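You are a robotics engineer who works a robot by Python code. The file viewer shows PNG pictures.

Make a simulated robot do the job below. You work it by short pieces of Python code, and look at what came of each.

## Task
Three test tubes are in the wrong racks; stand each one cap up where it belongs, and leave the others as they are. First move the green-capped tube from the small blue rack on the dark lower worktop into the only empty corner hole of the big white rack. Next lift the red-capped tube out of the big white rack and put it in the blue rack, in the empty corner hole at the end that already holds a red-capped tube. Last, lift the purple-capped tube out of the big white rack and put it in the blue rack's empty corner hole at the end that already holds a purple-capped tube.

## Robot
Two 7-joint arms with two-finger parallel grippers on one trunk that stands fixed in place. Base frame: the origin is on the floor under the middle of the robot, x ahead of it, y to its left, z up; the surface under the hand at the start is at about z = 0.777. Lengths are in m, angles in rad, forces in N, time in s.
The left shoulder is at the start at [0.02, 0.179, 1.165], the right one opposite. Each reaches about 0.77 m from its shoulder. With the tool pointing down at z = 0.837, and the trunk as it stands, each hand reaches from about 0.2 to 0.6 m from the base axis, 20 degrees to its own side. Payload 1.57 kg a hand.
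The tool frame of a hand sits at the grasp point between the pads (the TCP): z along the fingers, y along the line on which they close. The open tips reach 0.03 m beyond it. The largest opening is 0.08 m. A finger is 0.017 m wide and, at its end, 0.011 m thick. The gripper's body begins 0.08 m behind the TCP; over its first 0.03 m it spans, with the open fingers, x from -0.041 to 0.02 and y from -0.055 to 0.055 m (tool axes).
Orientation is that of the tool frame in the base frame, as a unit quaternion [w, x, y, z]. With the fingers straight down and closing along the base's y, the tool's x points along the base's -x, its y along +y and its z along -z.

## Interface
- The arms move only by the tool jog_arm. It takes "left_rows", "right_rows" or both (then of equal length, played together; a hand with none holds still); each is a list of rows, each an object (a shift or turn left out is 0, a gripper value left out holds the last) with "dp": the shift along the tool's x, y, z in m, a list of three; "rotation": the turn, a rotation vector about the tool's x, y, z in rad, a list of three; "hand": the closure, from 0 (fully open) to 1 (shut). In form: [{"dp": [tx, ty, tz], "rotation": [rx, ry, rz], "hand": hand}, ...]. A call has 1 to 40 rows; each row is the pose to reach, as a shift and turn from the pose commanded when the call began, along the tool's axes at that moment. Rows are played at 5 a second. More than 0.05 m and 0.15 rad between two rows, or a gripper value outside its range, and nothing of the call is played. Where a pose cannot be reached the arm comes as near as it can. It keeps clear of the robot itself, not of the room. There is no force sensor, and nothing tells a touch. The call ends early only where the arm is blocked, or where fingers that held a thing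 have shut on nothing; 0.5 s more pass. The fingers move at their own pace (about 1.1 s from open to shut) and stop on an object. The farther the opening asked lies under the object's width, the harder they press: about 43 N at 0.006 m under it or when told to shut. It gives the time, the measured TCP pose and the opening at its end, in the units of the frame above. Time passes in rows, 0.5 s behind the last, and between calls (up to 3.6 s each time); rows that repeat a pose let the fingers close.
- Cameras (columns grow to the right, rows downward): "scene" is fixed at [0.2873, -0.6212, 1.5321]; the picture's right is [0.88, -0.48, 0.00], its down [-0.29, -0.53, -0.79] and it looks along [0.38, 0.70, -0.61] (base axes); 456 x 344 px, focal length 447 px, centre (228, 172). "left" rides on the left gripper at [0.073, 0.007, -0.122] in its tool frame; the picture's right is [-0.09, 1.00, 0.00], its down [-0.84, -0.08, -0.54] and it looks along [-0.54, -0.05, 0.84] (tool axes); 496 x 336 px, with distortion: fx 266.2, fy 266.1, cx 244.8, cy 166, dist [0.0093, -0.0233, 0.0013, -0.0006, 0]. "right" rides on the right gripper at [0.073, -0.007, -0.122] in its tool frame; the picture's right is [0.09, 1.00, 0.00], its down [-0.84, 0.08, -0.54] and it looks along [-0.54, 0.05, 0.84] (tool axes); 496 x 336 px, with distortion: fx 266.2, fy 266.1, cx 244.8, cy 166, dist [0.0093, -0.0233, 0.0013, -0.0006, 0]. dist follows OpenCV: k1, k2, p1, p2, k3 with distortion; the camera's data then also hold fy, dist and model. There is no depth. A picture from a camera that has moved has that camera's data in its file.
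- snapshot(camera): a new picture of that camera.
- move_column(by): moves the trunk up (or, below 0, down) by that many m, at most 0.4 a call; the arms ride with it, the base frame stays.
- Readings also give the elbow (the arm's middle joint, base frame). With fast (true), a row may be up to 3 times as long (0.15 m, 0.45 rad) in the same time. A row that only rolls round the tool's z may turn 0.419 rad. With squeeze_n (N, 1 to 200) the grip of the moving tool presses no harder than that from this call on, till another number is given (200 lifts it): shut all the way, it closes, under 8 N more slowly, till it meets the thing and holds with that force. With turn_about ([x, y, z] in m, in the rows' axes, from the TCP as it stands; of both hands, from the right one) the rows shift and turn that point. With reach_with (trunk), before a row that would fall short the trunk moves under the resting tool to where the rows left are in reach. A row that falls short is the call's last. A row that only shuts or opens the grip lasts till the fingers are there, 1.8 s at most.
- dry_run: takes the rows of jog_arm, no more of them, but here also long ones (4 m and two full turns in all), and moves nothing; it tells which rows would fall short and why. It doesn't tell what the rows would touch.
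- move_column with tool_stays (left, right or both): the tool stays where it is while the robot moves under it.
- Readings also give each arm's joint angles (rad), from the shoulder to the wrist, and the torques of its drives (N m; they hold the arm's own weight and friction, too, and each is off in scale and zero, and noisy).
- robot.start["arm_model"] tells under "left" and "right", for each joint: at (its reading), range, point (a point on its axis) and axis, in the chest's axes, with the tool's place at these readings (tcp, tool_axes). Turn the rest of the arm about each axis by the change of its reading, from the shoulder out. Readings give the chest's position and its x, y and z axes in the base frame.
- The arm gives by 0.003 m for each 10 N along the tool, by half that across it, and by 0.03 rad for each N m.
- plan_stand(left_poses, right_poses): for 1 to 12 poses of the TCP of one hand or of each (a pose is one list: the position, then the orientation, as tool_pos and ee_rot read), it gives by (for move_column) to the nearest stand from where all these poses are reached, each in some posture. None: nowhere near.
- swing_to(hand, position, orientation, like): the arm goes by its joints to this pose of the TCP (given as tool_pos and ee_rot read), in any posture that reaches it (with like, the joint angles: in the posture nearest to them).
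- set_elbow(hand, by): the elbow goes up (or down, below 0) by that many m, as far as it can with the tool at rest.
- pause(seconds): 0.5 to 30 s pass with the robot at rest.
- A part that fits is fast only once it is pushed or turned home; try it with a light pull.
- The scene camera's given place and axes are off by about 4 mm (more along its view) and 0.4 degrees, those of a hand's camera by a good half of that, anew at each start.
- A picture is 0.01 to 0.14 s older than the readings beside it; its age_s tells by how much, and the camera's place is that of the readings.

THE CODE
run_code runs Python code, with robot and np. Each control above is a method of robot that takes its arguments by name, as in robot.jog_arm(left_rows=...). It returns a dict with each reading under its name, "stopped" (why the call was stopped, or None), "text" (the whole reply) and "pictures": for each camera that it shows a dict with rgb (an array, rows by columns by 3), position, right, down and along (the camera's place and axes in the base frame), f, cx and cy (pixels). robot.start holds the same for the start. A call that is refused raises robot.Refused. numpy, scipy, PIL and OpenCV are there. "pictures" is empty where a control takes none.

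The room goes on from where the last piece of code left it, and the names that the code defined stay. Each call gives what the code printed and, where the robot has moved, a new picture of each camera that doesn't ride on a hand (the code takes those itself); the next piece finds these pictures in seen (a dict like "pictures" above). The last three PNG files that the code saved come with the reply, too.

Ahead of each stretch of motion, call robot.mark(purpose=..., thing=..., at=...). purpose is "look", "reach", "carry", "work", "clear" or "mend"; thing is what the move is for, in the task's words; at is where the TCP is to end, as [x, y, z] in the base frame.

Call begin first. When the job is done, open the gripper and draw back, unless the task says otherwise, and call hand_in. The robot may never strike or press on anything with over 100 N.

Request:
begin()

```text
The code runs in /workdir/runs/start0.
time: 0.0
left_tool_pos: [0.4482, 0.1135, 1.2344]
left_ee_rot: [0.0, -0.001, 1.0, 0.0]
left_gripper_width: 0.08
left_joint angles: [2.155, 0.361, -1.585, 1.023, -1.18, 2.011, -2.395]
left_joint torques: [14.83, 0.75, 3.33, -1.55, 0.1, 0.05, 0.11]
left_elbow: [0.2558, 0.2558, 1.3181]
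right_tool_pos: [0.4568, -0.2287, 1.1948]
right_ee_rot: [0.0, 0.0, 1.0, 0.0]
right_gripper_width: 0.0799
right_joint angles: [2.066, 0.646, -1.562, 1.147, -1.319, 2.011, -2.583]
right_joint torques: [11.41, -2.42, 4.0, -0.94, 0.05, -0.03, 0.01]
right_elbow: [0.2386, -0.3337, 1.2821]
trunk travel left (down, up): [-0.218, 0.352]
chest position: [0.0003, 0.0003, 1.1651]
chest axes: [[1.0, 0.0, 0.0], [0.0, 1.0, 0.0], [0.0, 0.0, 1.0]]
at 0 s; pictures: scene
```

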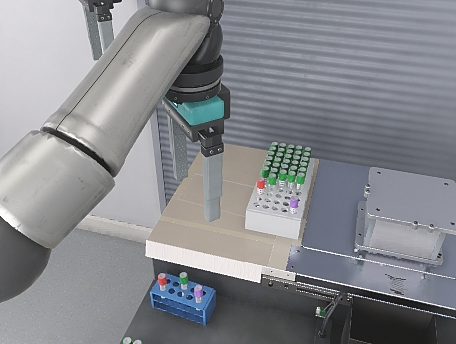

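```python
import numpy as np, cv2
from PIL import Image
print(robot.start.keys())
print(robot.start['arm_model'])
P={}
for c in ['scene','left','right']:
    r=robot.snapshot(camera=c)
    p=r['pictures'][c]; P[c]=p
    print(c,{k:v for k,v in p.items() if k!='rgb'})
    im=Image.fromarray(p['rgb']); im=im.resize((im.width*3,im.height*3),Image.LANCZOS); im.save(c+'.png')
```

```text
dict_keys(['stopped', 'text', 'time', 'left_tool_pos', 'left_ee_rot', 'left_gripper_width', 'left_joint angles', 'left_joint torques', 'left_elbow', 'right_tool_pos', 'right_ee_rot', 'right_gripper_width', 'right_joint angles', 'right_joint torques', 'right_elbow', 'trunk travel left (down, up)', 'chest position', 'chest axes', 'pictures', 'arm_model'])
{'left': {'at': [2.15513, 0.36076, -1.58458, 1.02259, -1.18002, 2.00992, -2.39424], 'range': [[-1.15192, 2.96706], [-0.40143, 2.56563], [-2.56563, 2.56563], [0.03491, 2.51327], [-2.86234, 2.86234], [-2.00713, 2.00713], [-3.00197, 3.00197]], 'point': [[0.02, 0.1132, 0.0], [0.02, 0.1792, 0.0], [0.0882, 0.2101, 0.0451], [0.2558, 0.2555, 0.1555], [0.3274, 0.225, 0.2018], [0.4488, 0.1126, 0.2796], [0.4488, 0.1126, 0.2246]], 'axis': [[0.0, -1.0, 0.0], [-0.5517, 0.0, 0.8341], [-0.7804, -0.3529, -0.5162], [0.5475, 0.0129, -0.8367], [-0.6644, 0.6146, -0.4253], [0.6789, 0.7342, 0.0003], [-0.0003, -0.0001, 1.0]], 'slides': [False, False, False, False, False, False, False], 'tcp': [0.4489, 0.1127, 0.0696], 'tool_axes': [[-1.0, -0.0011, -0.0003], [-0.0011, 1.0, 0.0001], [0.0003, 0.0001, -1.0]]}, 'right': {'at': [2.06699, 0.64612, -1.56155, 1.14633, -1.31999, 2.00992, -2.58344], 'range': [[-1.15192, 2.96706], [-0.40143, 2.56563], [-2.56563, 2.56563], [0.03491, 2.51327], [-2.86234, 2.86234], [-2.00713, 2.00713], [-3.00197, 3.00197]], 'point': [[0.02, -0.1132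, 0.0], [0.02, -0.1792, 0.0], [0.0813, -0.2318, 0.0332], [0.2393, -0.332, 0.119], [0.3173, -0.3156, 0.162], [0.4577, -0.2279, 0.2397], [0.4577, -0.2279, 0.1847]], 'axis': [[0.0, -1.0, 0.0], [0.4761, 0.0, -0.8794], [0.7021, -0.6021, 0.3801], [-0.481, -0.0074, 0.8767], [0.7677, 0.4795, 0.4252], [-0.5296, 0.8482, -0.0003], [0.0002, -0.0003, -1.0]], 'slides': [False, False, False, False, False, False, False], 'tcp': [0.4577, -0.228, 0.0297], 'tool_axes': [[-1.0, 0.0, -0.0002], [0.0, 1.0, -0.0003], [0.0002, -0.0003, -1.0]]}}
scene {'position': array([ 0.2873, -0.6212,  1.5321]), 'right': array([ 0.8776, -0.4794,  0.    ]), 'down': array([-0.2918, -0.5342, -0.7934]), 'along': array([ 0.3804,  0.6962, -0.6087]), 'f': 446.7, 'cx': 228.0, 'cy': 172.0, 'age_s': 0.108}
left {'position': array([0.3761, 0.1195, 1.3547]), 'right': array([ 9.070e-02,  9.959e-01, -1.000e-04]), 'down': array([ 0.8375, -0.0762,  0.5412]), 'along': array([ 0.5389, -0.0492, -0.8409]), 'f': 266.2, 'cx': 244.8, 'cy': 166.0, 'fy': 266.1, 'dist': array([ 0.0093, -0.0233,  0.0013, -0.0006,  0.    ]), 'model': 'radial', 'age_s': 0.037}
right {'position': array([ 0.3851, -0.2354,  1.3157]), 'right': array([-9.170e-02,  9.957e-01,  5.000e-04]), 'down': array([0.8376, 0.0769, 0.5407]), 'along': array([ 0.5385,  0.05  , -0.8412]), 'f': 266.2, 'cx': 244.8, 'cy': 166.0, 'fy': 266.1, 'dist': array([ 0.0093, -0.0233,  0.0013, -0.0006,  0.    ]), 'model': 'radial', 'age_s': 0.032}
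at 0 s; pictures: scene.png, left.png, right.png
```

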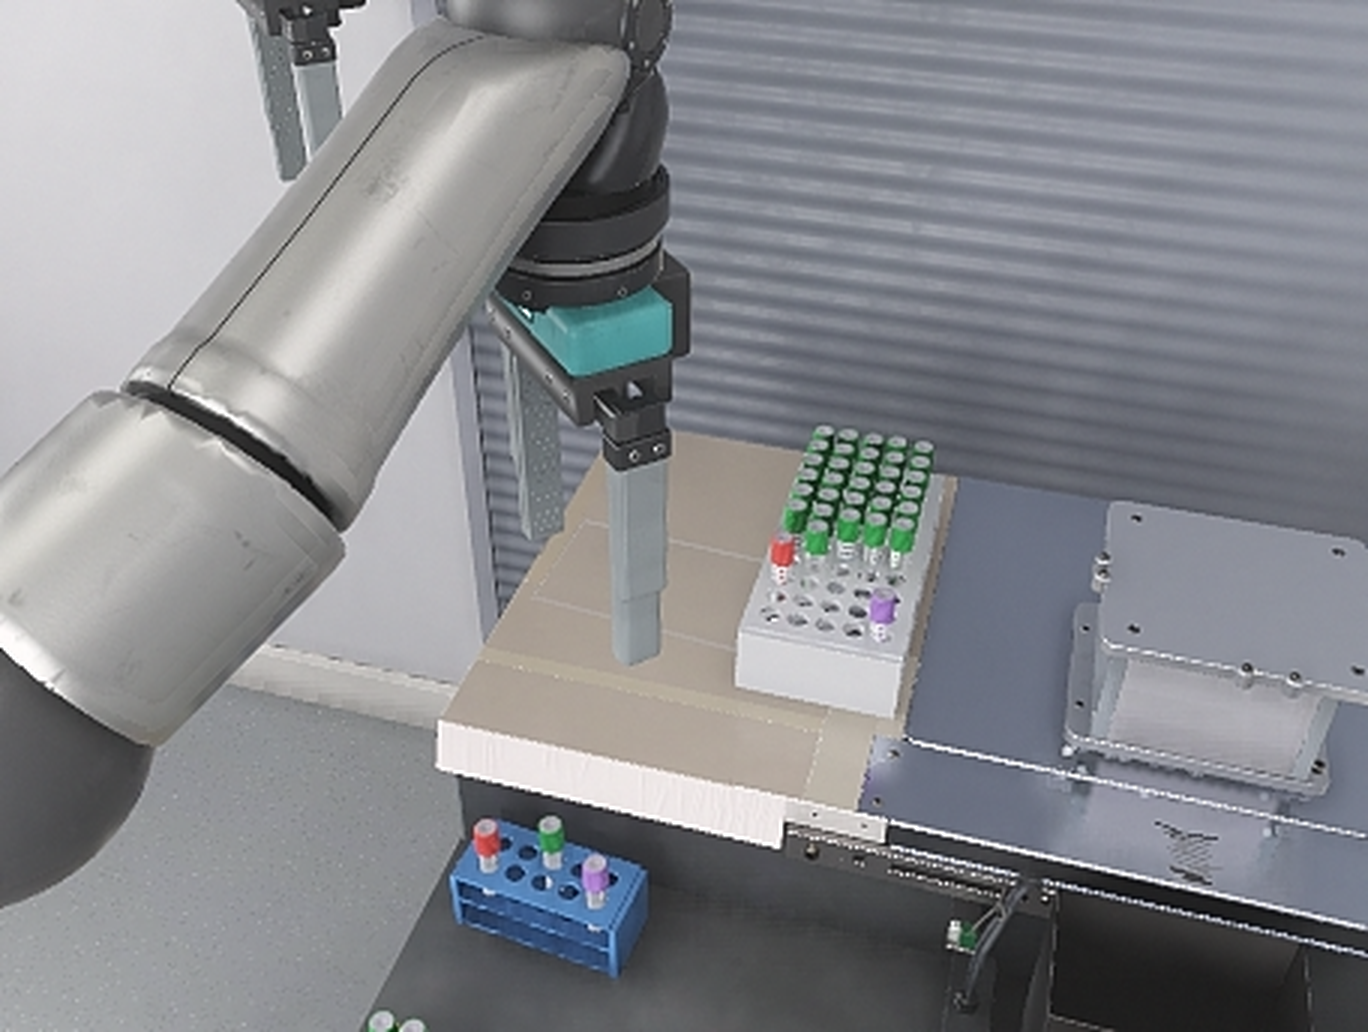

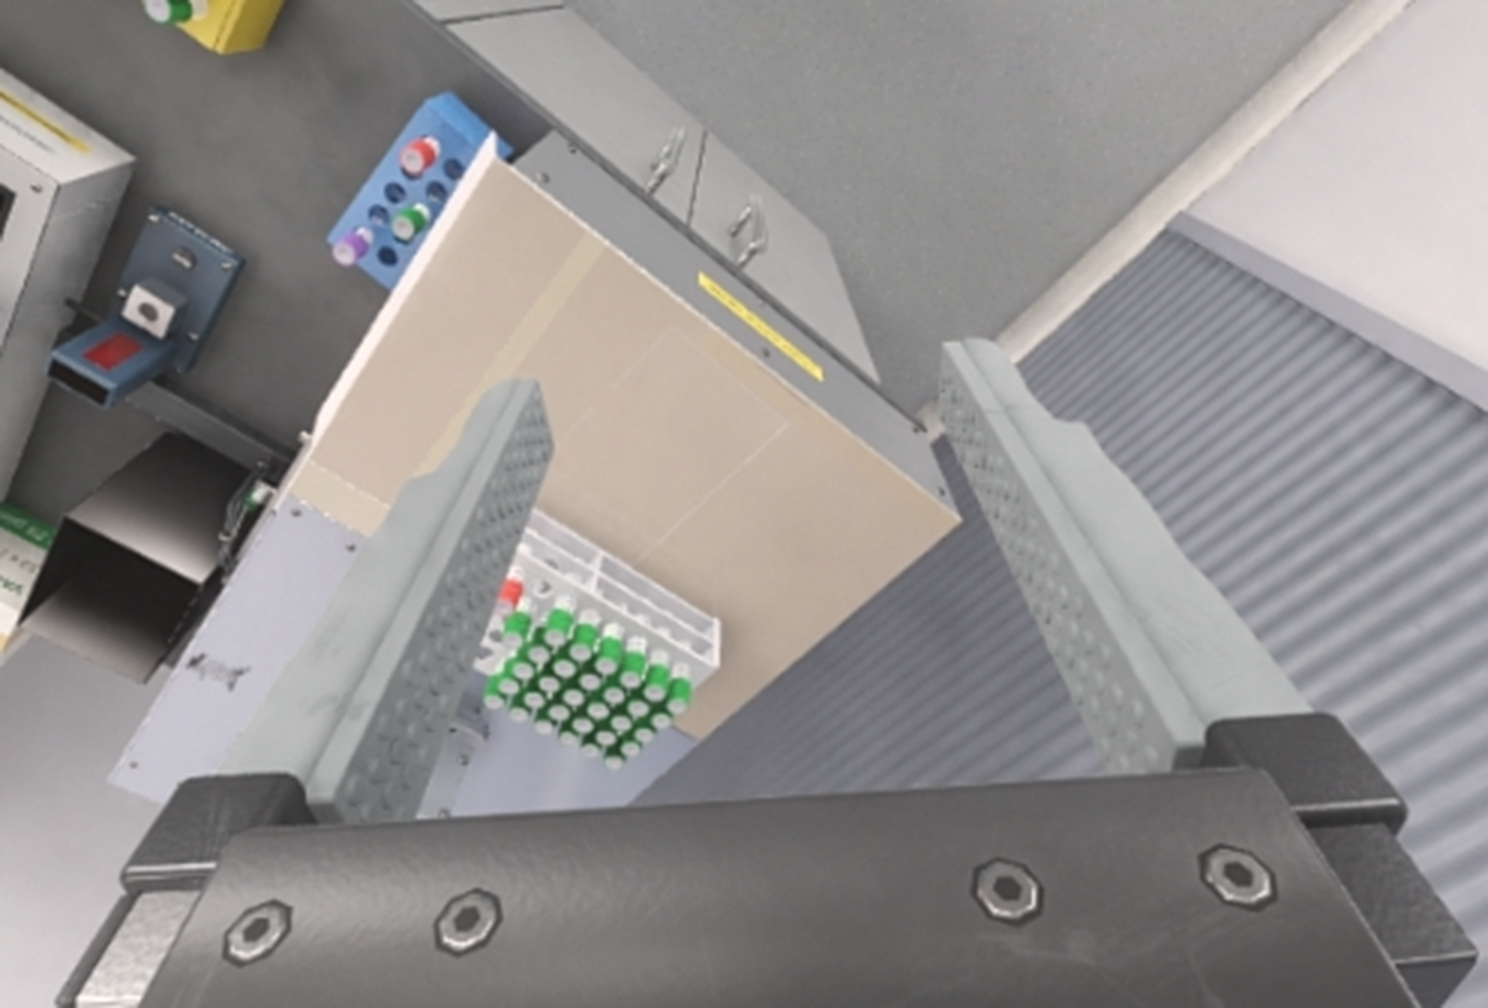

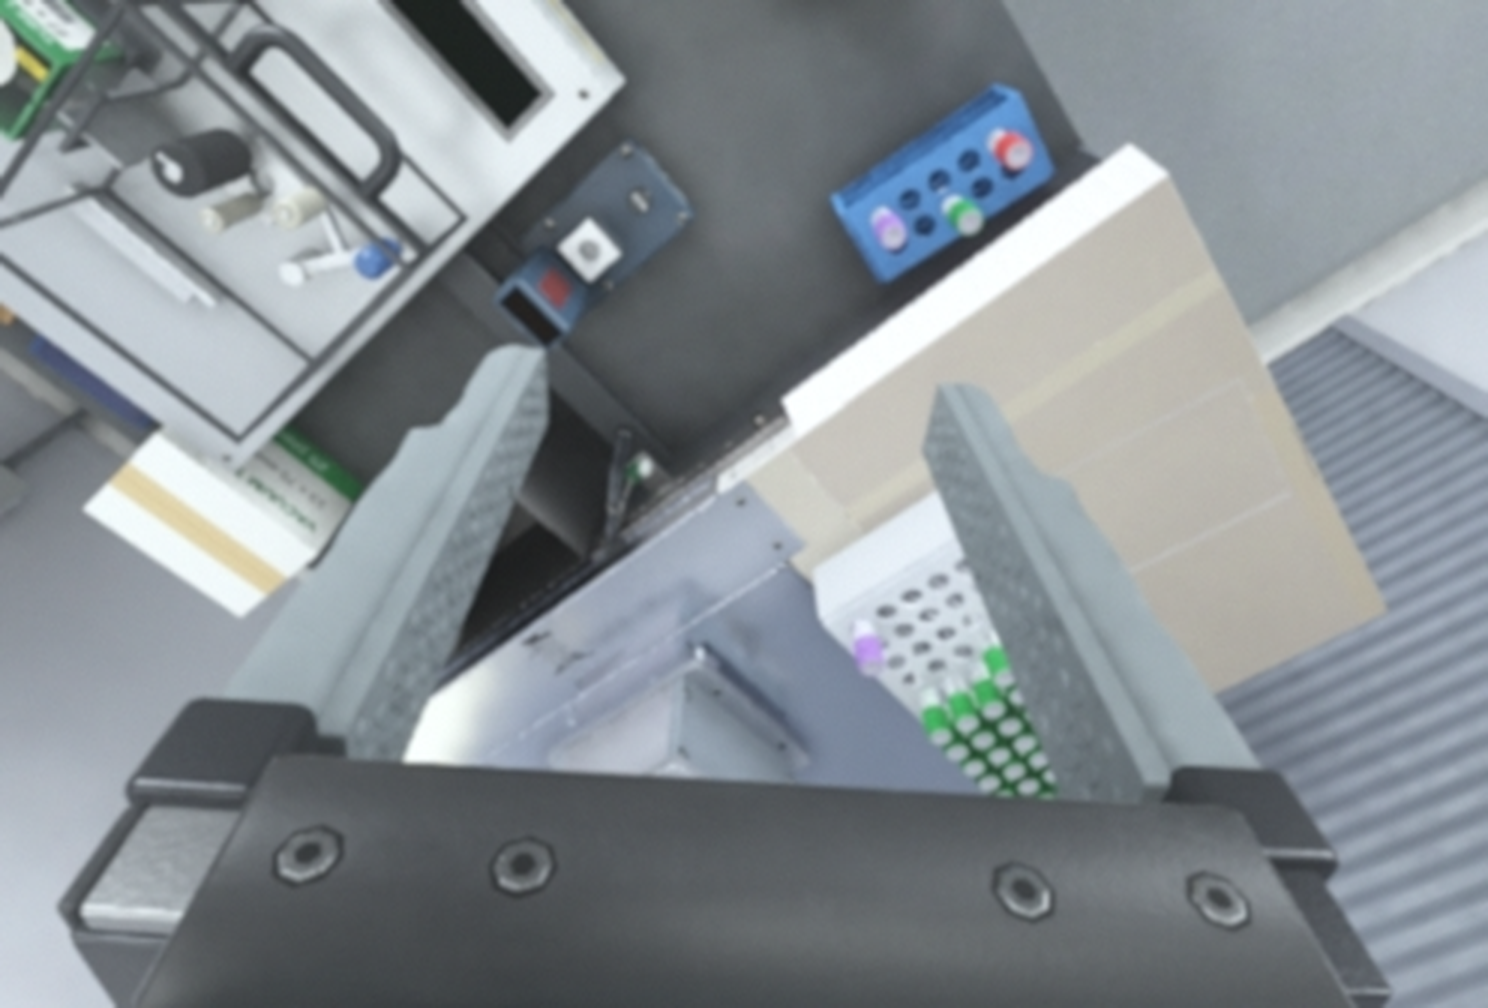

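```python
from PIL import ImageDraw
def crop(p,x0,y0,x1,y1,s,name,grid=10,marks=None,interp=Image.BICUBIC):
    im=Image.fromarray(p['rgb'] if isinstance(p,dict) else p).crop((x0,y0,x1,y1)).resize(((x1-x0)*s,(y1-y0)*s),interp)
    d=ImageDraw.Draw(im)
    # pixel index u has its centre at (u-x0+0.5)*s
    if grid:
        for u in range((x0//grid+1)*grid,x1,grid):
            X=(u-x0+0.5)*s; d.line([(X,0),(X,8)],fill=(255,255,0)); d.text((X+2,8),str(u),fill=(255,255,0))
        for v in range((y0//grid+1)*grid,y1,grid):
            Y=(v-y0+0.5)*s; d.line([(0,Y),(8,Y)],fill=(255,255,0)); d.text((10,Y-5),str(v),fill=(255,255,0))
    if marks is not None:
        for m in marks:
            X=(m[0]-x0+0.5)*s;Y=(m[1]-y0+0.5)*s
            d.line([(X-5,Y),(X+5,Y)],fill=(255,0,0));d.line([(X,Y-5),(X,Y+5)],fill=(255,0,0))
    im.save(name)
def K(p): return np.array([[p['f'],0,p['cx']],[0,p.get('fy',p['f']),p['cy']],[0,0,1.]])
def Rm(p): return np.array([p['right'],p['down'],p['along']],float)
def ray(p,uv):
    n=cv2.undistortPoints(np.array([[uv]],float),K(p),np.array(p.get('dist',np.zeros(5)),float))[0,0]
    d=Rm(p).T@np.array([n[0],n[1],1.]); return np.array(p['position'],float),d/np.linalg.norm(d)
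def proj(p,X):
    X=np.atleast_2d(np.array(X,float)); c=(X-p['position'])@Rm(p).T
    uv,_=cv2.projectPoints(c,np.zeros(3),np.zeros(3),K(p),np.array(p.get('dist',np.zeros(5)),float)); return uv[:,0]
def atz(p,uv,z):
    o,d=ray(p,uv); return o+d*(z-o[2])/d[2]
def tri(obs):
    A=np.zeros((3,3));b=np.zeros(3)
    for p,uv in obs:
        o,d=ray(p,uv);M=np.eye(3)-np.outer(d,d);A+=M;b+=M@o
    X=np.linalg.solve(A,b); return X,[np.round(proj(p,X)[0]-uv,1) for p,uv in obs]
np.set_printoptions(precision=4,suppress=True)
crop(P['scene'],140,260,230,335,12,'a.png')
crop(P['scene'],235,135,325,245,10,'b.png')
crop(P['right'],265,15,365,105,11,'c.png')
```

```text
at 0 s; pictures: a.png, b.png, c.png
```

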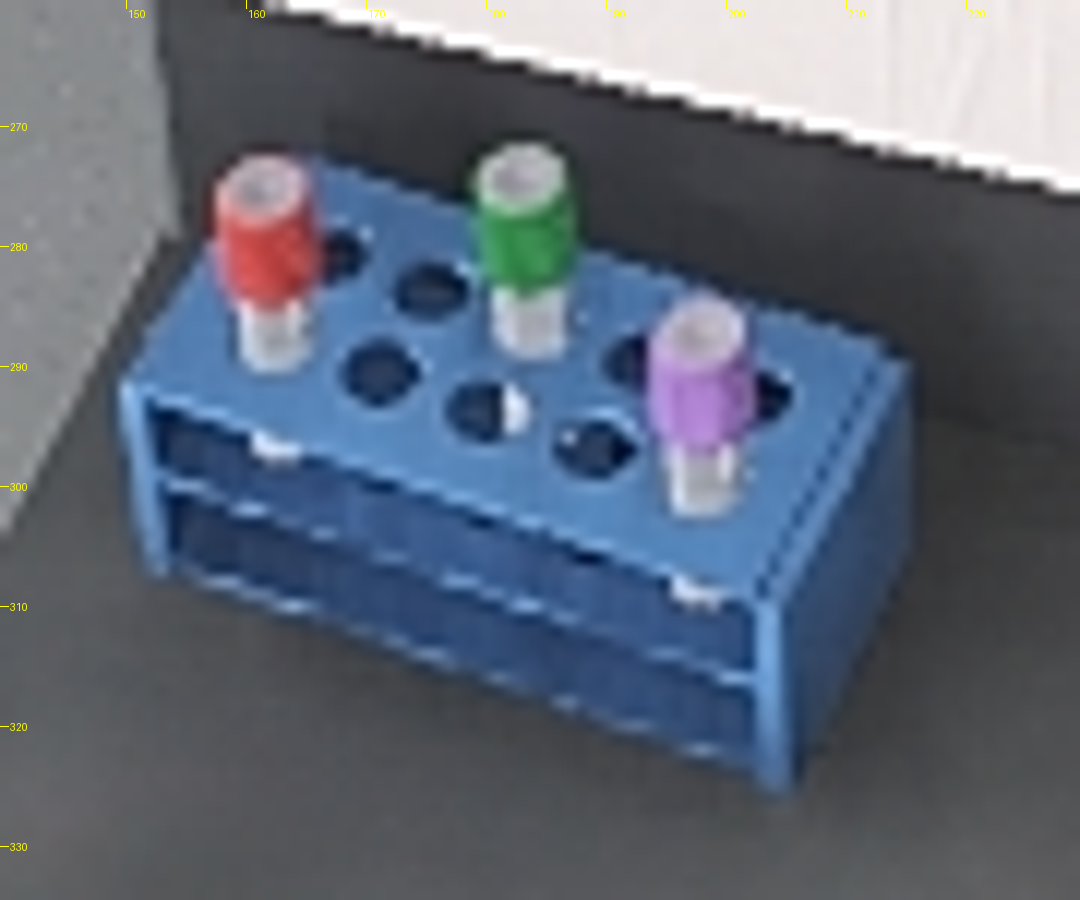

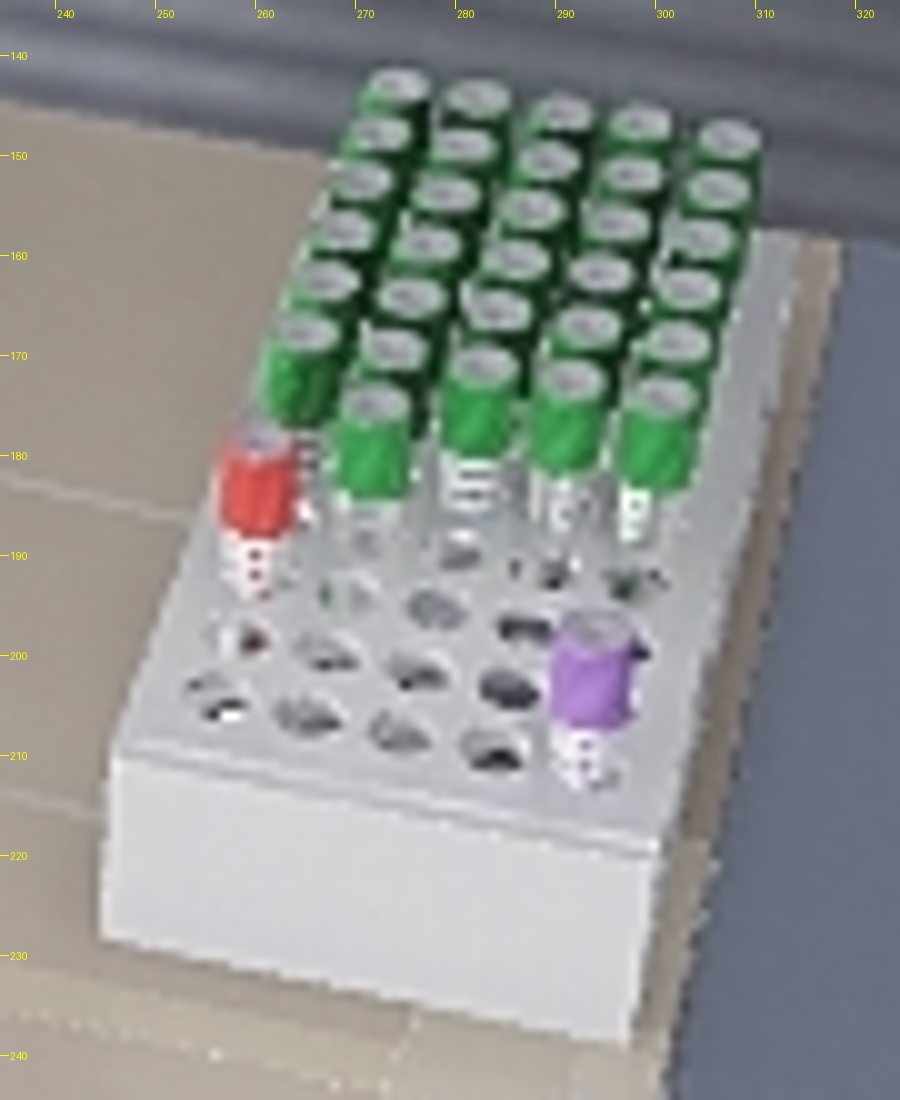

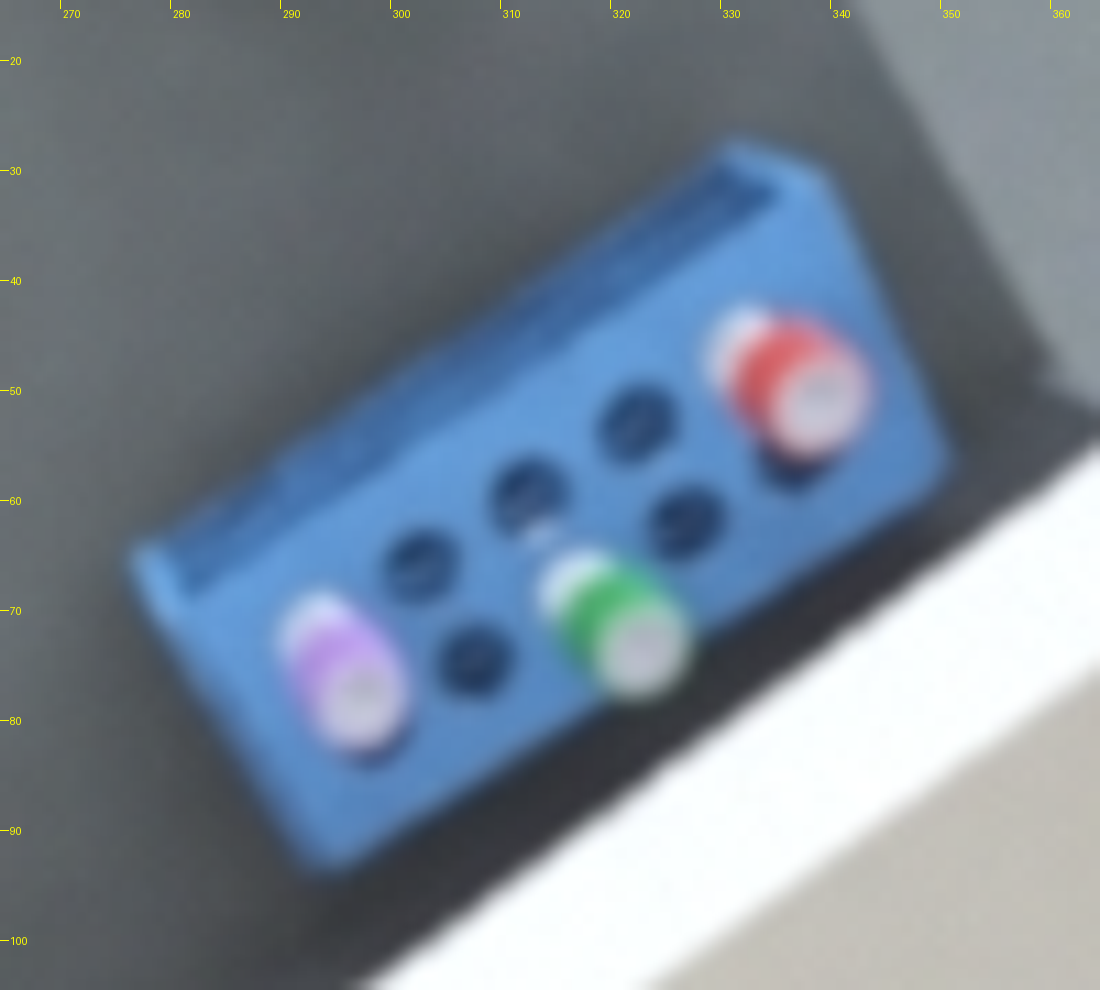

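```python
crop(P['left'],100,20,190,110,12,'a.png')
crop(P['left'],150,160,250,265,10,'b.png')
crop(P['right'],260,155,360,270,10,'c.png')
```

```text
at 0 s; pictures: a.png, b.png, c.png
```

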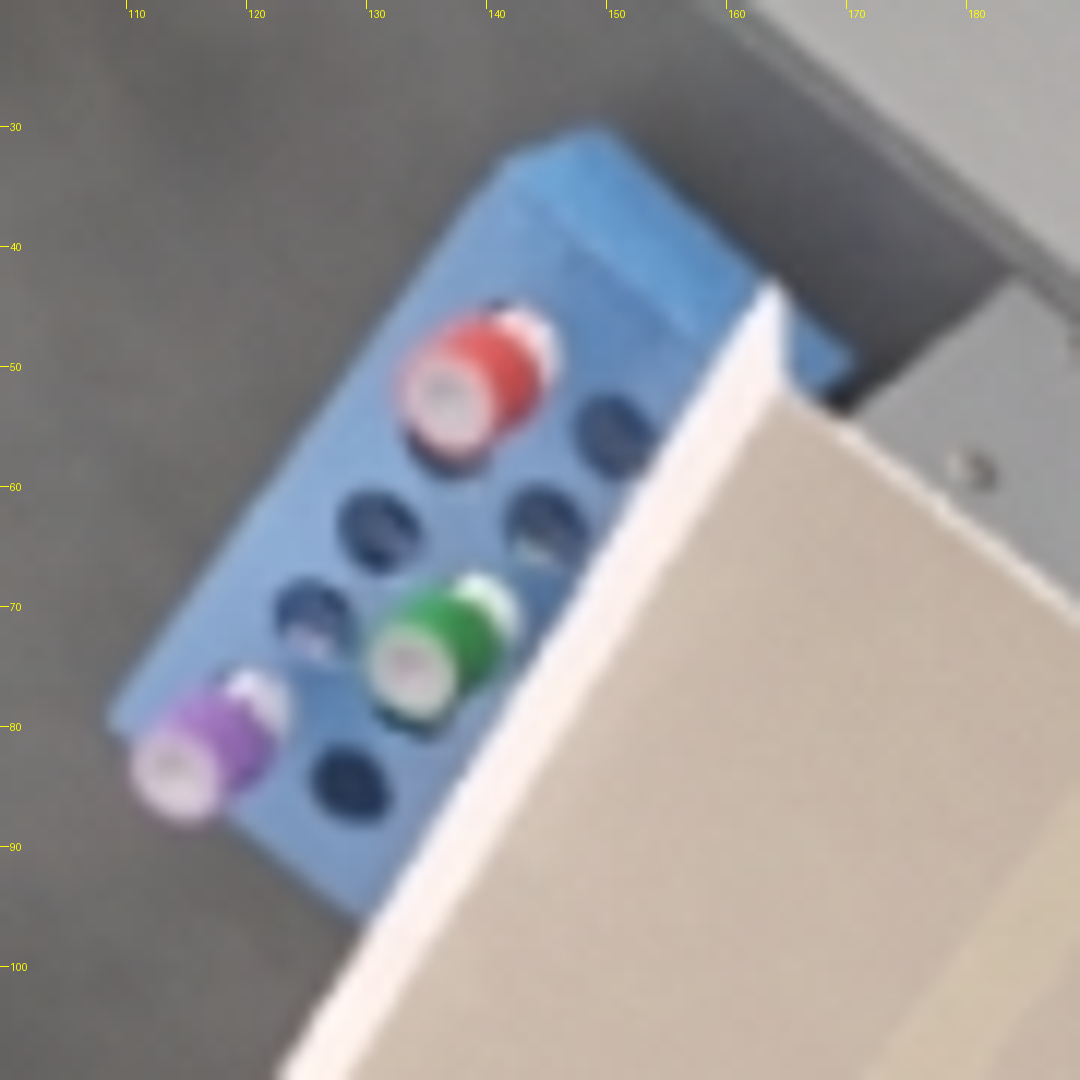

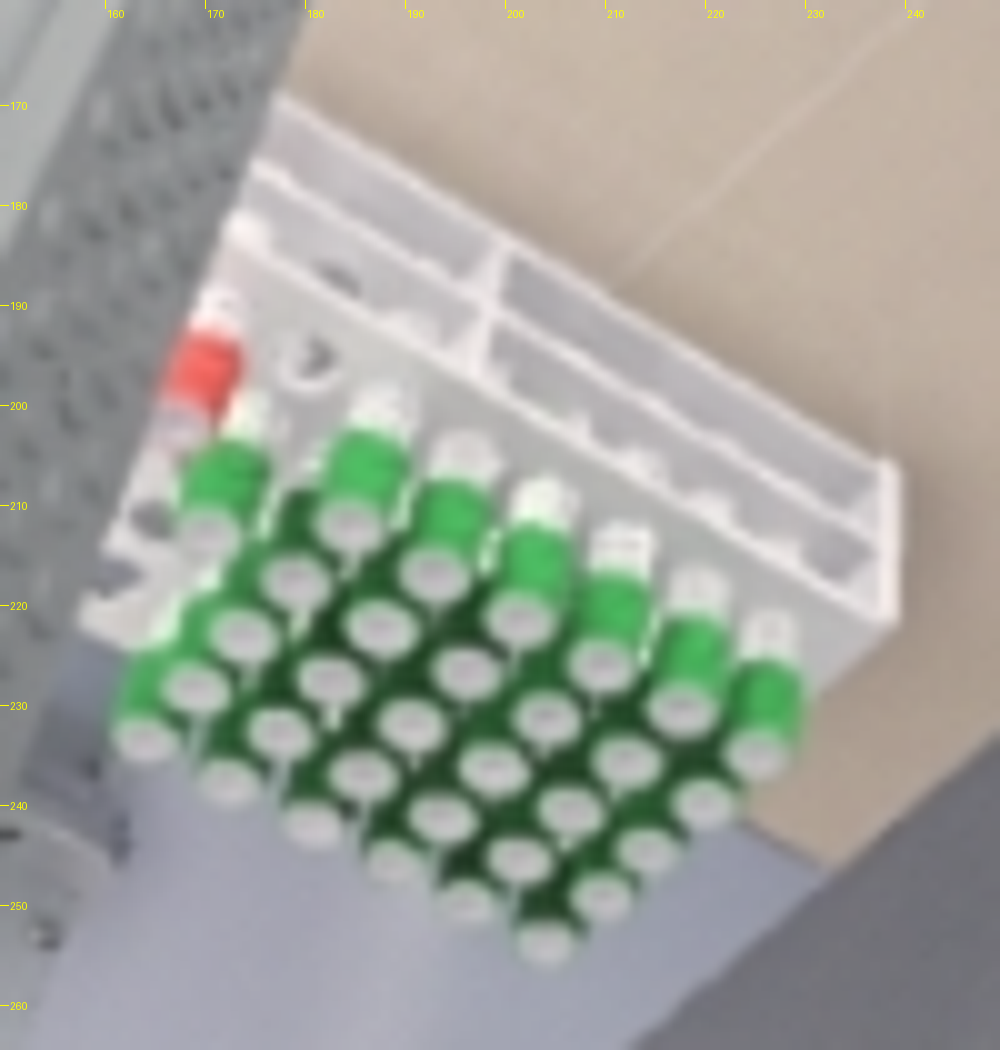

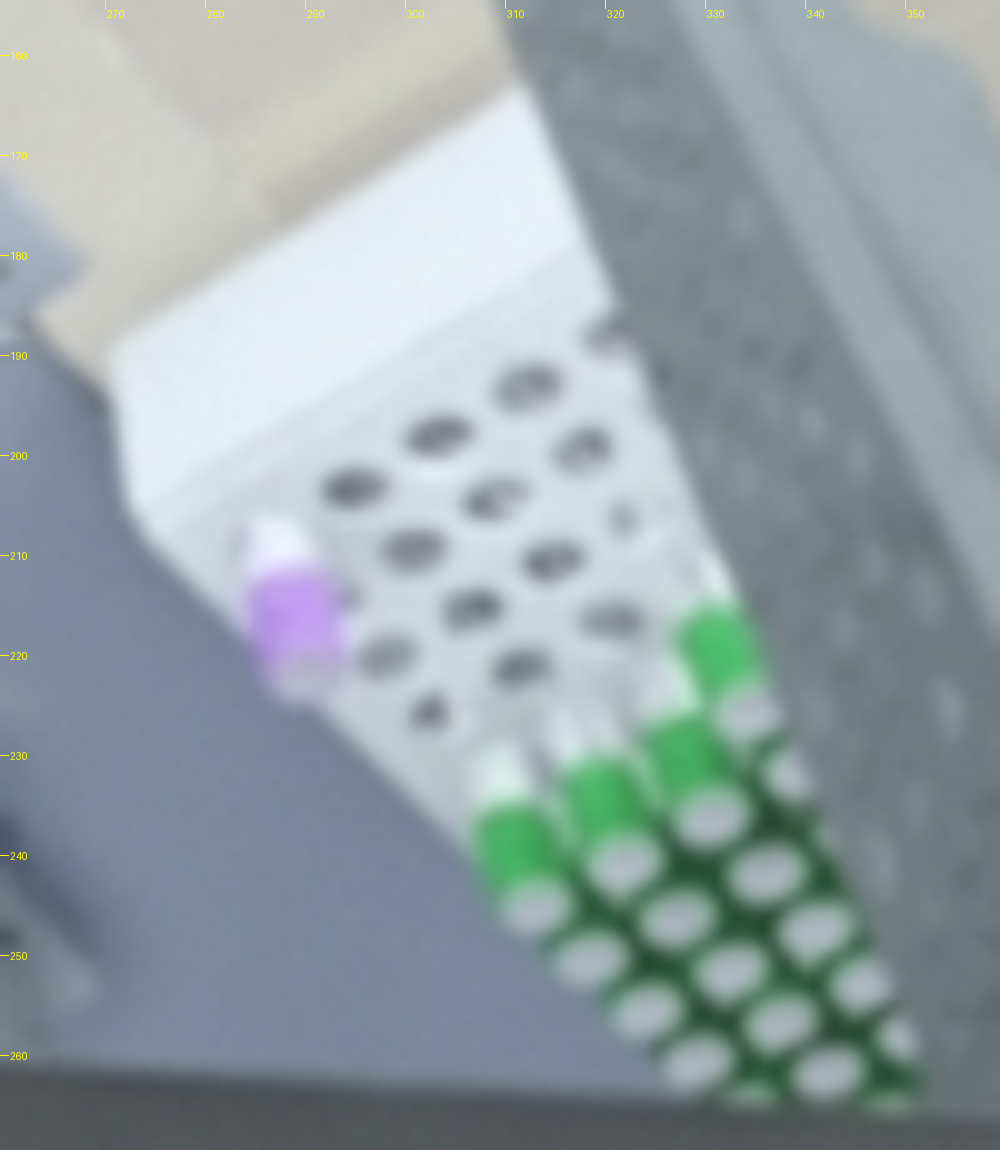

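```python
def px(X,Y,x0,y0,s): return np.array([x0+X/s-0.5,y0+Y/s-0.5])
S,L,R=P['scene'],P['left'],P['right']
sa=lambda X,Y:(S,px(X,Y,140,260,12)); sb=lambda X,Y:(S,px(X,Y,235,135,10)); ra=lambda X,Y:(R,px(X,Y,265,15,11))
la=lambda X,Y:(L,px(X,Y,100,20,12)); lb=lambda X,Y:(L,px(X,Y,150,160,10)); rb=lambda X,Y:(R,px(X,Y,260,155,10))
s3=lambda X,Y:(S,px(X,Y,0,0,3)); l3=lambda X,Y:(L,px(X,Y,0,0,3)); r3=lambda X,Y:(R,px(X,Y,0,0,3))
pts={
'b_red':[sa(263,186),ra(820,405),la(447,402)],
'b_green':[sa(524,178),ra(642,652),la(411,668)],
'b_purple':[sa(701,333),ra(361,700),la(175,775)],
'h_n2':[sa(381,372),ra(638,422)],
'h_n3':[sa(487,411),ra(529,495),la(380,530)],
'h_n4':[sa(594,449),ra(421,565),la(315,618)],
'h_f2':[sa(431,290),ra(686,522),la(546,527)],
'h_f4':[sa(645,363),ra(474,661)],
'h_f5':[sa(753,398),la(351,785)],
'h_f1':[sa(328,255),la(615,436)],
'board corner top':[s3(440,720),r3(1168,177),l3(495,157)],
'board corner bot':[s3(437,768),r3(1131,144),l3(494,131)],
'board edge2 top':[s3(787,798),r3(795,432)],
'board edge2 bot':[s3(782,848),r3(783,398)],
'board far':[r3(1386,608),l3(961,518)],
'w_purple':[sb(597,628),rb(307,678)],
'w_red':[sb(262,437),lb(180,428)],
'w_g(1,3)':[sb(377,402),lb(208,535),rb(748,715)],
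'w_g(2,4)':[sb(482,366),lb(243,636),rb(713,817)],
'w_g(3,4)':[sb(571,379),lb(197,689),rb(625,865)],
'w_g(4,4)':[sb(664,396),lb(145,740),rb(537,908)],
'w_g(0,4)':[sb(306,333),lb(350,525)],
'w_g(0,9)':[sb(398,86),lb(757,757)],
'w_g(4,9)':[sb(729,138),lb(548,942)],
'w_h(1,0)':[sb(308,718),rb(528,387)],
'w_h(2,0)':[sb(399,735),rb(438,435)],
'w_h(3,0)':[sb(491,751),rb(354,487)],
'w_h(3,1)':[sb(508,690),rb(413,549)],
'w_corner_r top':[sb(660,852),rb(130,510)],
'w_corner_r bot':[sb(630,1045),rb(110,348)],
'blue corner top':[sa(122,380),ra(830,180),la(503,160)],
'blue corner bot':[sa(150,575),ra(738,135),la(600,123)],
}
T={}
for k,o in pts.items():
    X,e=tri(o);T[k]=X;print(k,X,e)
```

```text
b_red [ 0.444  -0.0759  0.8596] [array([1.4, 0.5]), array([ 1.9, -1.4]), array([-0.4,  0.3])]
b_green [ 0.4808 -0.0933  0.8589] [array([1.1, 0.4]), array([ 1.5, -1.3]), array([-0.4,  0.5])]
b_purple [ 0.4924 -0.1343  0.8594] [array([1.2, 0.3]), array([ 1.4, -0.9]), array([-0.5,  0.1])]
h_n2 [ 0.4529 -0.0961  0.8328] [array([ 1.1, -0.3]), array([ 0.5, -1.3])]
h_n3 [ 0.4664 -0.1063  0.8241] [array([1.2, 0.4]), array([ 1.5, -1.1]), array([-0.4,  0.2])]
h_n4 [ 0.4785 -0.1211  0.824 ] [array([1.3, 0.3]), array([ 1.5, -1.1]), array([-0.5,  0.2])]
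h_f2 [ 0.4682 -0.0801  0.824 ] [array([1.3, 0.4]), array([ 1.7, -1. ]), array([-0.5,  0.1])]
h_f4 [ 0.491  -0.1132  0.8311] [array([ 1. , -0.4]), array([ 0.3, -1.2])]
h_f5 [ 0.5039 -0.1228  0.8244] [array([ 0.4, -0.2]), array([-0.1, -0.4])]
h_f1 [ 0.4549 -0.064   0.825 ] [array([ 0.4, -0.1]), array([-0.1, -0.4])]
board corner top [ 0.4409 -0.0148  0.9016] [array([1.3, 0.4]), array([ 2. , -1.5]), array([-0.3,  0.4])]
board corner bot [ 0.4321 -0.022   0.8676] [array([1.2, 0.5]), array([ 1.9, -1.3]), array([-0.3,  0.3])]
board edge2 top [ 0.5961 -0.1818  0.9107] [array([-0.2,  0.2]), array([-0. ,  0.3])]
board edge2 bot [ 0.5919 -0.1874  0.8737] [array([ 0.2, -0.1]), array([ 0. , -0.2])]
board far [0.7031 0.2479 0.8918] [array([-0. , -0.3]), array([0. , 0.3])]
w_purple [ 0.6944 -0.1311  0.994 ] [array([ 0.1, -0.2]), array([-0.1, -0.2])]
w_red [ 0.6748 -0.0468  0.988 ] [array([ 0.2, -0.2]), array([-0. , -0.3])]
w_g(1,3) [ 0.7019 -0.0496  0.9872] [array([1. , 0.3]), array([-0.6,  0. ]), array([ 1.5, -0.4])]
w_g(2,4) [ 0.7274 -0.049   0.987 ] [array([1. , 0.1]), array([-0.5, -0.2]), array([ 1.3, -0.3])]
w_g(3,4) [ 0.7406 -0.0613  0.987 ] [array([1.1, 0.1]), array([-0.6, -0.1]), array([ 1.4, -0.3])]
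w_g(4,4) [ 0.7534 -0.0747  0.9871] [array([0.9, 0.1]), array([-0.5, -0.1]), array([ 1.2, -0.2])]
w_g(0,4) [ 0.701  -0.0217  0.9875] [array([ 0.2, -0.2]), array([-0. , -0.3])]
w_g(0,9) [0.7675 0.045  0.9877] [array([ 0.3, -0.4]), array([-0.1, -0.5])]
w_g(4,9) [ 0.8192 -0.0055  0.9869] [array([ 0.2, -0.2]), array([-0. , -0.3])]
w_h(1,0) [ 0.6564 -0.0952  0.9599] [array([ 0.2, -0.2]), array([-0.1, -0.3])]
w_h(2,0) [ 0.6684 -0.1082  0.9603] [array([ 0.1, -0. ]), array([-0. , -0.1])]
w_h(3,0) [ 0.6812 -0.1203  0.9603] [array([ 0.1, -0.1]), array([-0. , -0.1])]
w_h(3,1) [ 0.6942 -0.1072  0.9602] [array([ 0.1, -0.1]), array([-0.1, -0.2])]
w_corner_r top [ 0.6927 -0.1577  0.9587] [array([-0.2,  0.4]), array([0.1, 0.5])]
w_corner_r bot [ 0.6931 -0.1573  0.9092] [array([ 0.2, -0.2]), array([-0. , -0.3])]
blue corner top [ 0.4173 -0.0714  0.8228] [array([1.1, 0.3]), array([ 1.4, -1.7]), array([-0.1,  0.7])]
blue corner bot [ 0.4165 -0.0719  0.7725] [array([1.1, 0.3]), array([ 1.2, -1.1]), array([-0.2,  0.2])]
at 0 s; pictures: none, as the robot has not moved
```

```python
from scipy.spatial.transform import Rotation as Rot, Slerp
def q2R(q): return Rot.from_quat([q[1],q[2],q[3],q[0]]).as_matrix()
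def R2q(M): q=Rot.from_matrix(M).as_quat(); return [q[3],q[0],q[1],q[2]]
def ori(az,tilt):
    a,t=np.radians(az),np.radians(tilt)
    h=np.array([np.cos(a),np.sin(a),0]);up=np.array([0,0,1.])
    z=h*np.sin(t)-up*np.cos(t); x=h*np.cos(t)+up*np.sin(t)
    return np.array([x,np.cross(z,x),z]).T
G=np.array([0,0,0.023])   # grasp point in the tool frame
cmd_p=np.array(robot.start['right_tool_pos']);cmd_R=q2R(robot.start['right_ee_rot'])
def torows(poses,hands=None):
    rows=[]
    for i,(p,M) in enumerate(poses):
        r={'dp':(cmd_R.T@(p-cmd_p)).tolist(),'rotation':Rot.from_matrix(cmd_R.T@M).as_rotvec().tolist()}
        if hands is not None and hands[i] is not None: r['hand']=float(hands[i])
        rows.append(r)
    return rows
def gp(g,az,tilt):
    M=ori(az,tilt); return (np.array(g)-M@G,M)
for tilt in (38,42,45):
    ps=[gp([0.465,-0.107,0.91],42,tilt),gp([0.481,-0.093,0.853],42,tilt),gp([0.481,-0.093,0.92],42,tilt),gp([0.47,-0.1,1.05],35,tilt),gp([0.649,-0.073,1.05],12,tilt),gp([0.649,-0.073,0.98],12,tilt),
    gp([0.675,-0.047,0.98],12,tilt),gp([0.675,-0.047,1.08],12,tilt),gp([0.455,-0.064,1.0],42,tilt),gp([0.455,-0.064,0.853],42,tilt),gp([0.45,-0.07,1.0],42,tilt),gp([0.70,-0.127,0.98],8,tilt),gp([0.70,-0.127,1.06],8,tilt),gp([0.504,-0.123,1.0],42,tilt),gp([0.504,-0.123,0.853],42,tilt)]
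    r=robot.dry_run(right_rows=torows(ps)); print(tilt,r['text'])
crop(P['right'],120,100,360,270,6,'a.png',grid=20)
crop(P['scene'],160,100,240,230,8,'b.png')
print(atz(L,px(163,8,0,0,3),0.859),atz(S,px(383,1022,0,0,3),0.859),atz(S,px(413,1028,0,0,3),0.859))
print(tri([l3(135,158),r3(626,80)]),tri([l3(60,183),r3(626,80)]))
```

```text
38 every row is in reach
42 every row is in reach
45 every row is in reach
[ 0.3552 -0.185   0.859 ] [ 0.341  -0.1737  0.859 ] [ 0.3544 -0.1851  0.859 ]
(array([ 0.4365, -0.2966,  0.7743]), [array([0.3, 0.8]), array([ 0., -1.])]) (array([ 0.4321, -0.2869,  0.86  ]), [array([-0.6, -1.4]), array([-0. ,  1.8])])
at 0 s; pictures: scene, a.png, b.png
```

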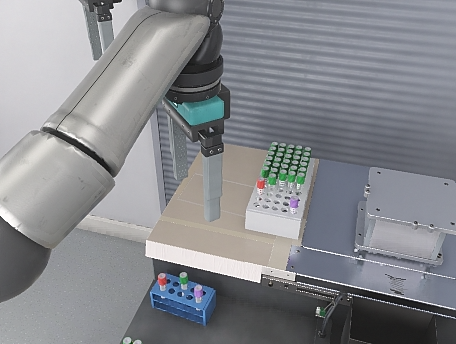

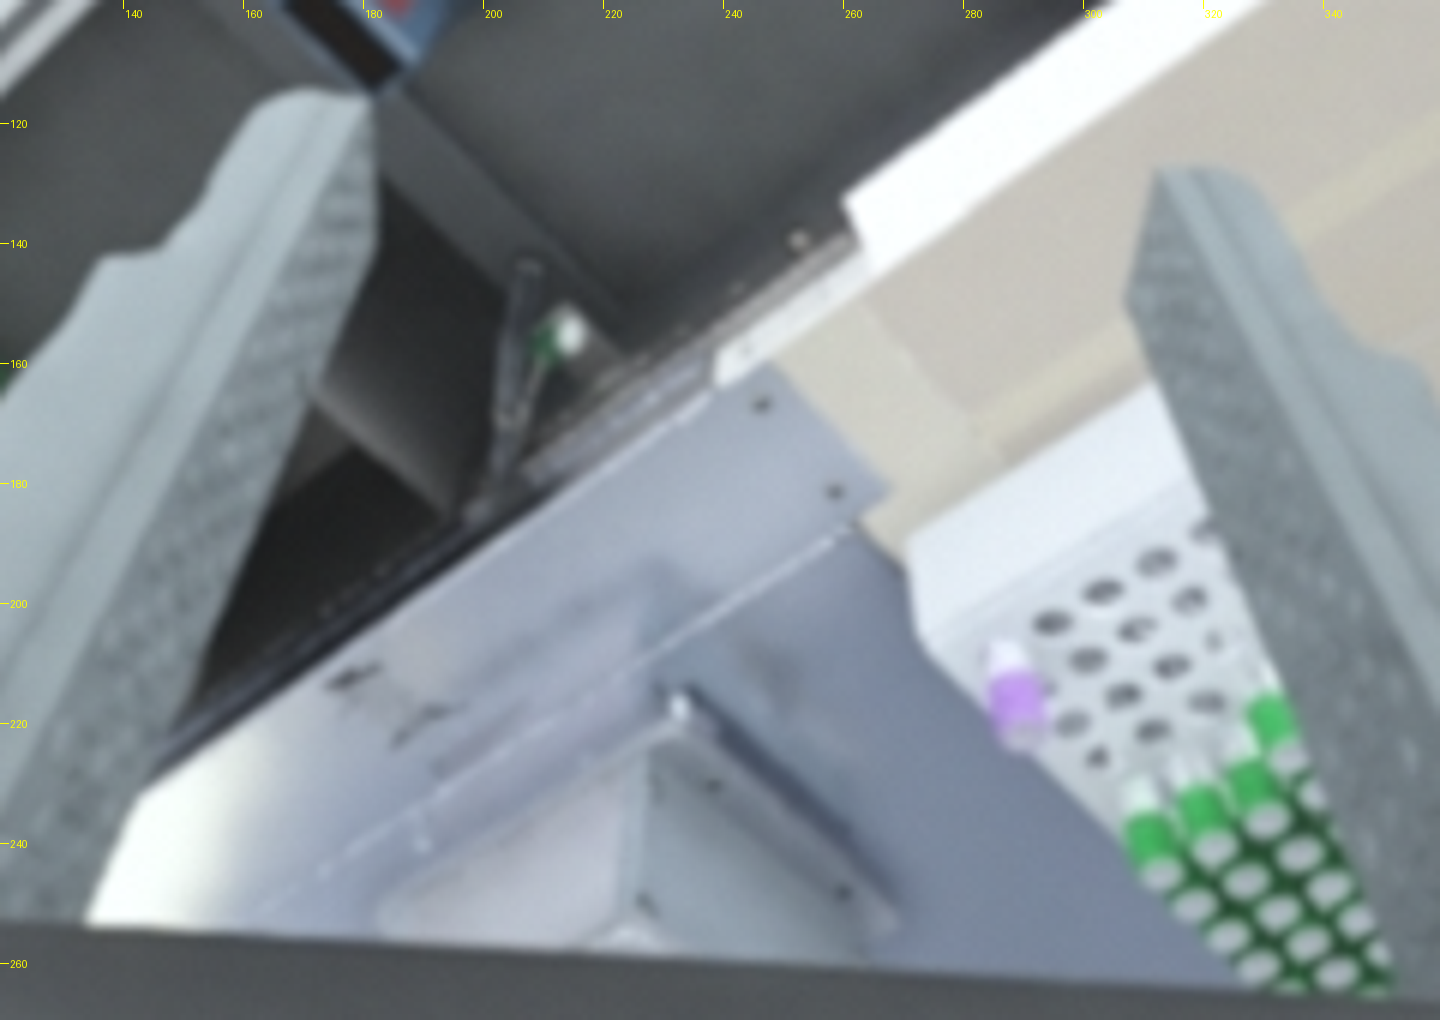

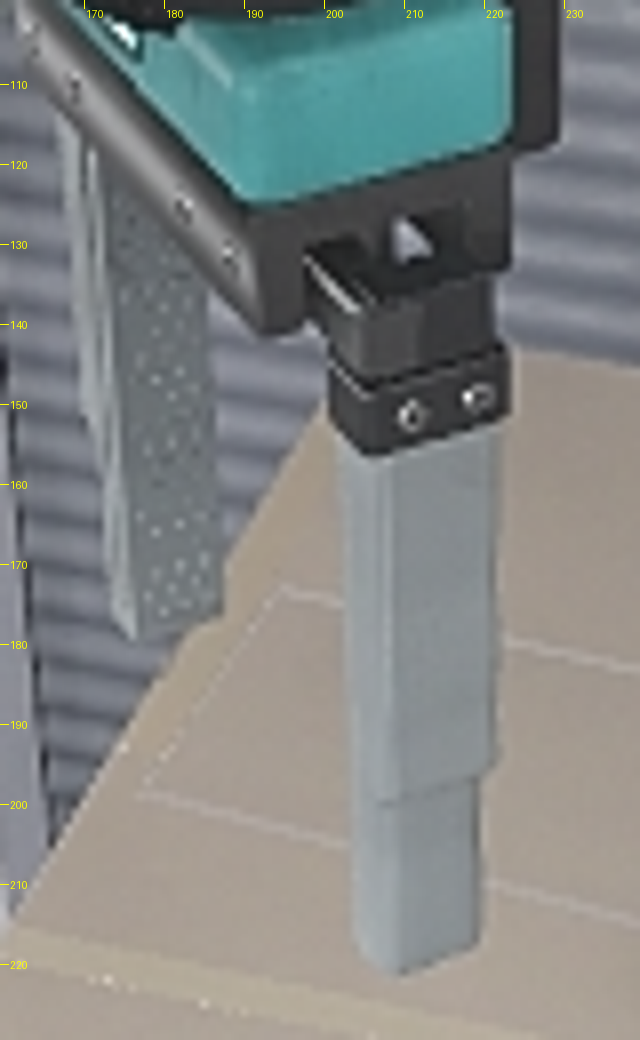

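```python
LOG=[];SH={}
def mj(s): return 10*s**3-15*s**4+6*s**5
def ss(s): return 3*s**2-2*s**3
def play(poses,hands=None,**kw):
    global cmd_p,cmd_R,last
    rows=torows(poses,hands)
    r=robot.jog_arm(right_rows=rows,**kw); last=r
    cmd_p,cmd_R=poses[-1][0].copy(),poses[-1][1].copy()
    mp=np.array(r['right_tool_pos']);mR=q2R(r['right_ee_rot'])
    print('stopped',r['stopped'],'t',r['time'],'g',mp+mR@G,'err g',mp+mR@G-cmd_p-cmd_R@G,'rot err(base)',Rot.from_matrix(mR@cmd_R.T).as_rotvec(),'w',r['right_gripper_width'])
    print(' q',r['right_joint angles'],'tau',r['right_joint torques'],'elbow',r['right_elbow'],'chest',r['chest position'])
    LOG.append(r); return r
def shots(name):
    d={}
    for c in ['scene','left','right']:
        r=robot.snapshot(camera=c); d[c]=r['pictures'][c]
    d['r']=last; d['snap']=r; SH[name]=d; return d
def big(p,name,s=3):
    im=Image.fromarray(p['rgb']); im.resize((im.width*s,im.height*s),Image.LANCZOS).save(name)
SH['start']=dict(P,r=robot.start)
TILT=42;AZB=42
g0=cmd_p+cmd_R@G
M1=ori(AZB,TILT); g1=np.array([0.4808,-0.0933,0.853])-0.05*M1[:,2]
roll=Rot.from_matrix(ori(AZB,0).T@cmd_R).as_rotvec();print(roll)
N=26;poses=[];hands=[]
for i in range(1,N+1):
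    s=ss(i/N); M=ori(AZB,TILT*s)@Rot.from_rotvec(roll*(1-s)).as_matrix()
    poses.append((g0+(g1-g0)*s-M@G,M));hands.append(0.63*s)
r=robot.dry_run(right_rows=torows(poses,hands));print(r['text'])
if 'every row is in reach' in r['text']:
    robot.mark(purpose='reach',thing='green-capped tube in the blue rack',at=gp([0.4808,-0.0933,0.853],AZB,TILT)[0].tolist())
    play(poses,hands)
    d=shots('pre_g');big(d['right'],'a.png');big(d['left'],'b.png');print(d['snap']['text'])
```

```text
[-0.     -0.     -2.4086]
every row is in reach
stopped None t 5.6 g [ 0.4567 -0.1153  0.8891] err g [ 0.0008  0.0004 -0.0011] rot err(base) [ 0.0007 -0.005   0.0002] w 0.0302
 q [1.475, 1.077, -1.826, 2.054, -2.112, 0.606, 0.489] tau [8.6, 0.47, 5.63, 0.76, -0.18, -0.56, 0.06] elbow [0.1805, -0.4215, 1.1431] chest [0.0003, 0.0001, 1.1624]
taken
at 6 s; pictures: scene, a.png, b.png
```

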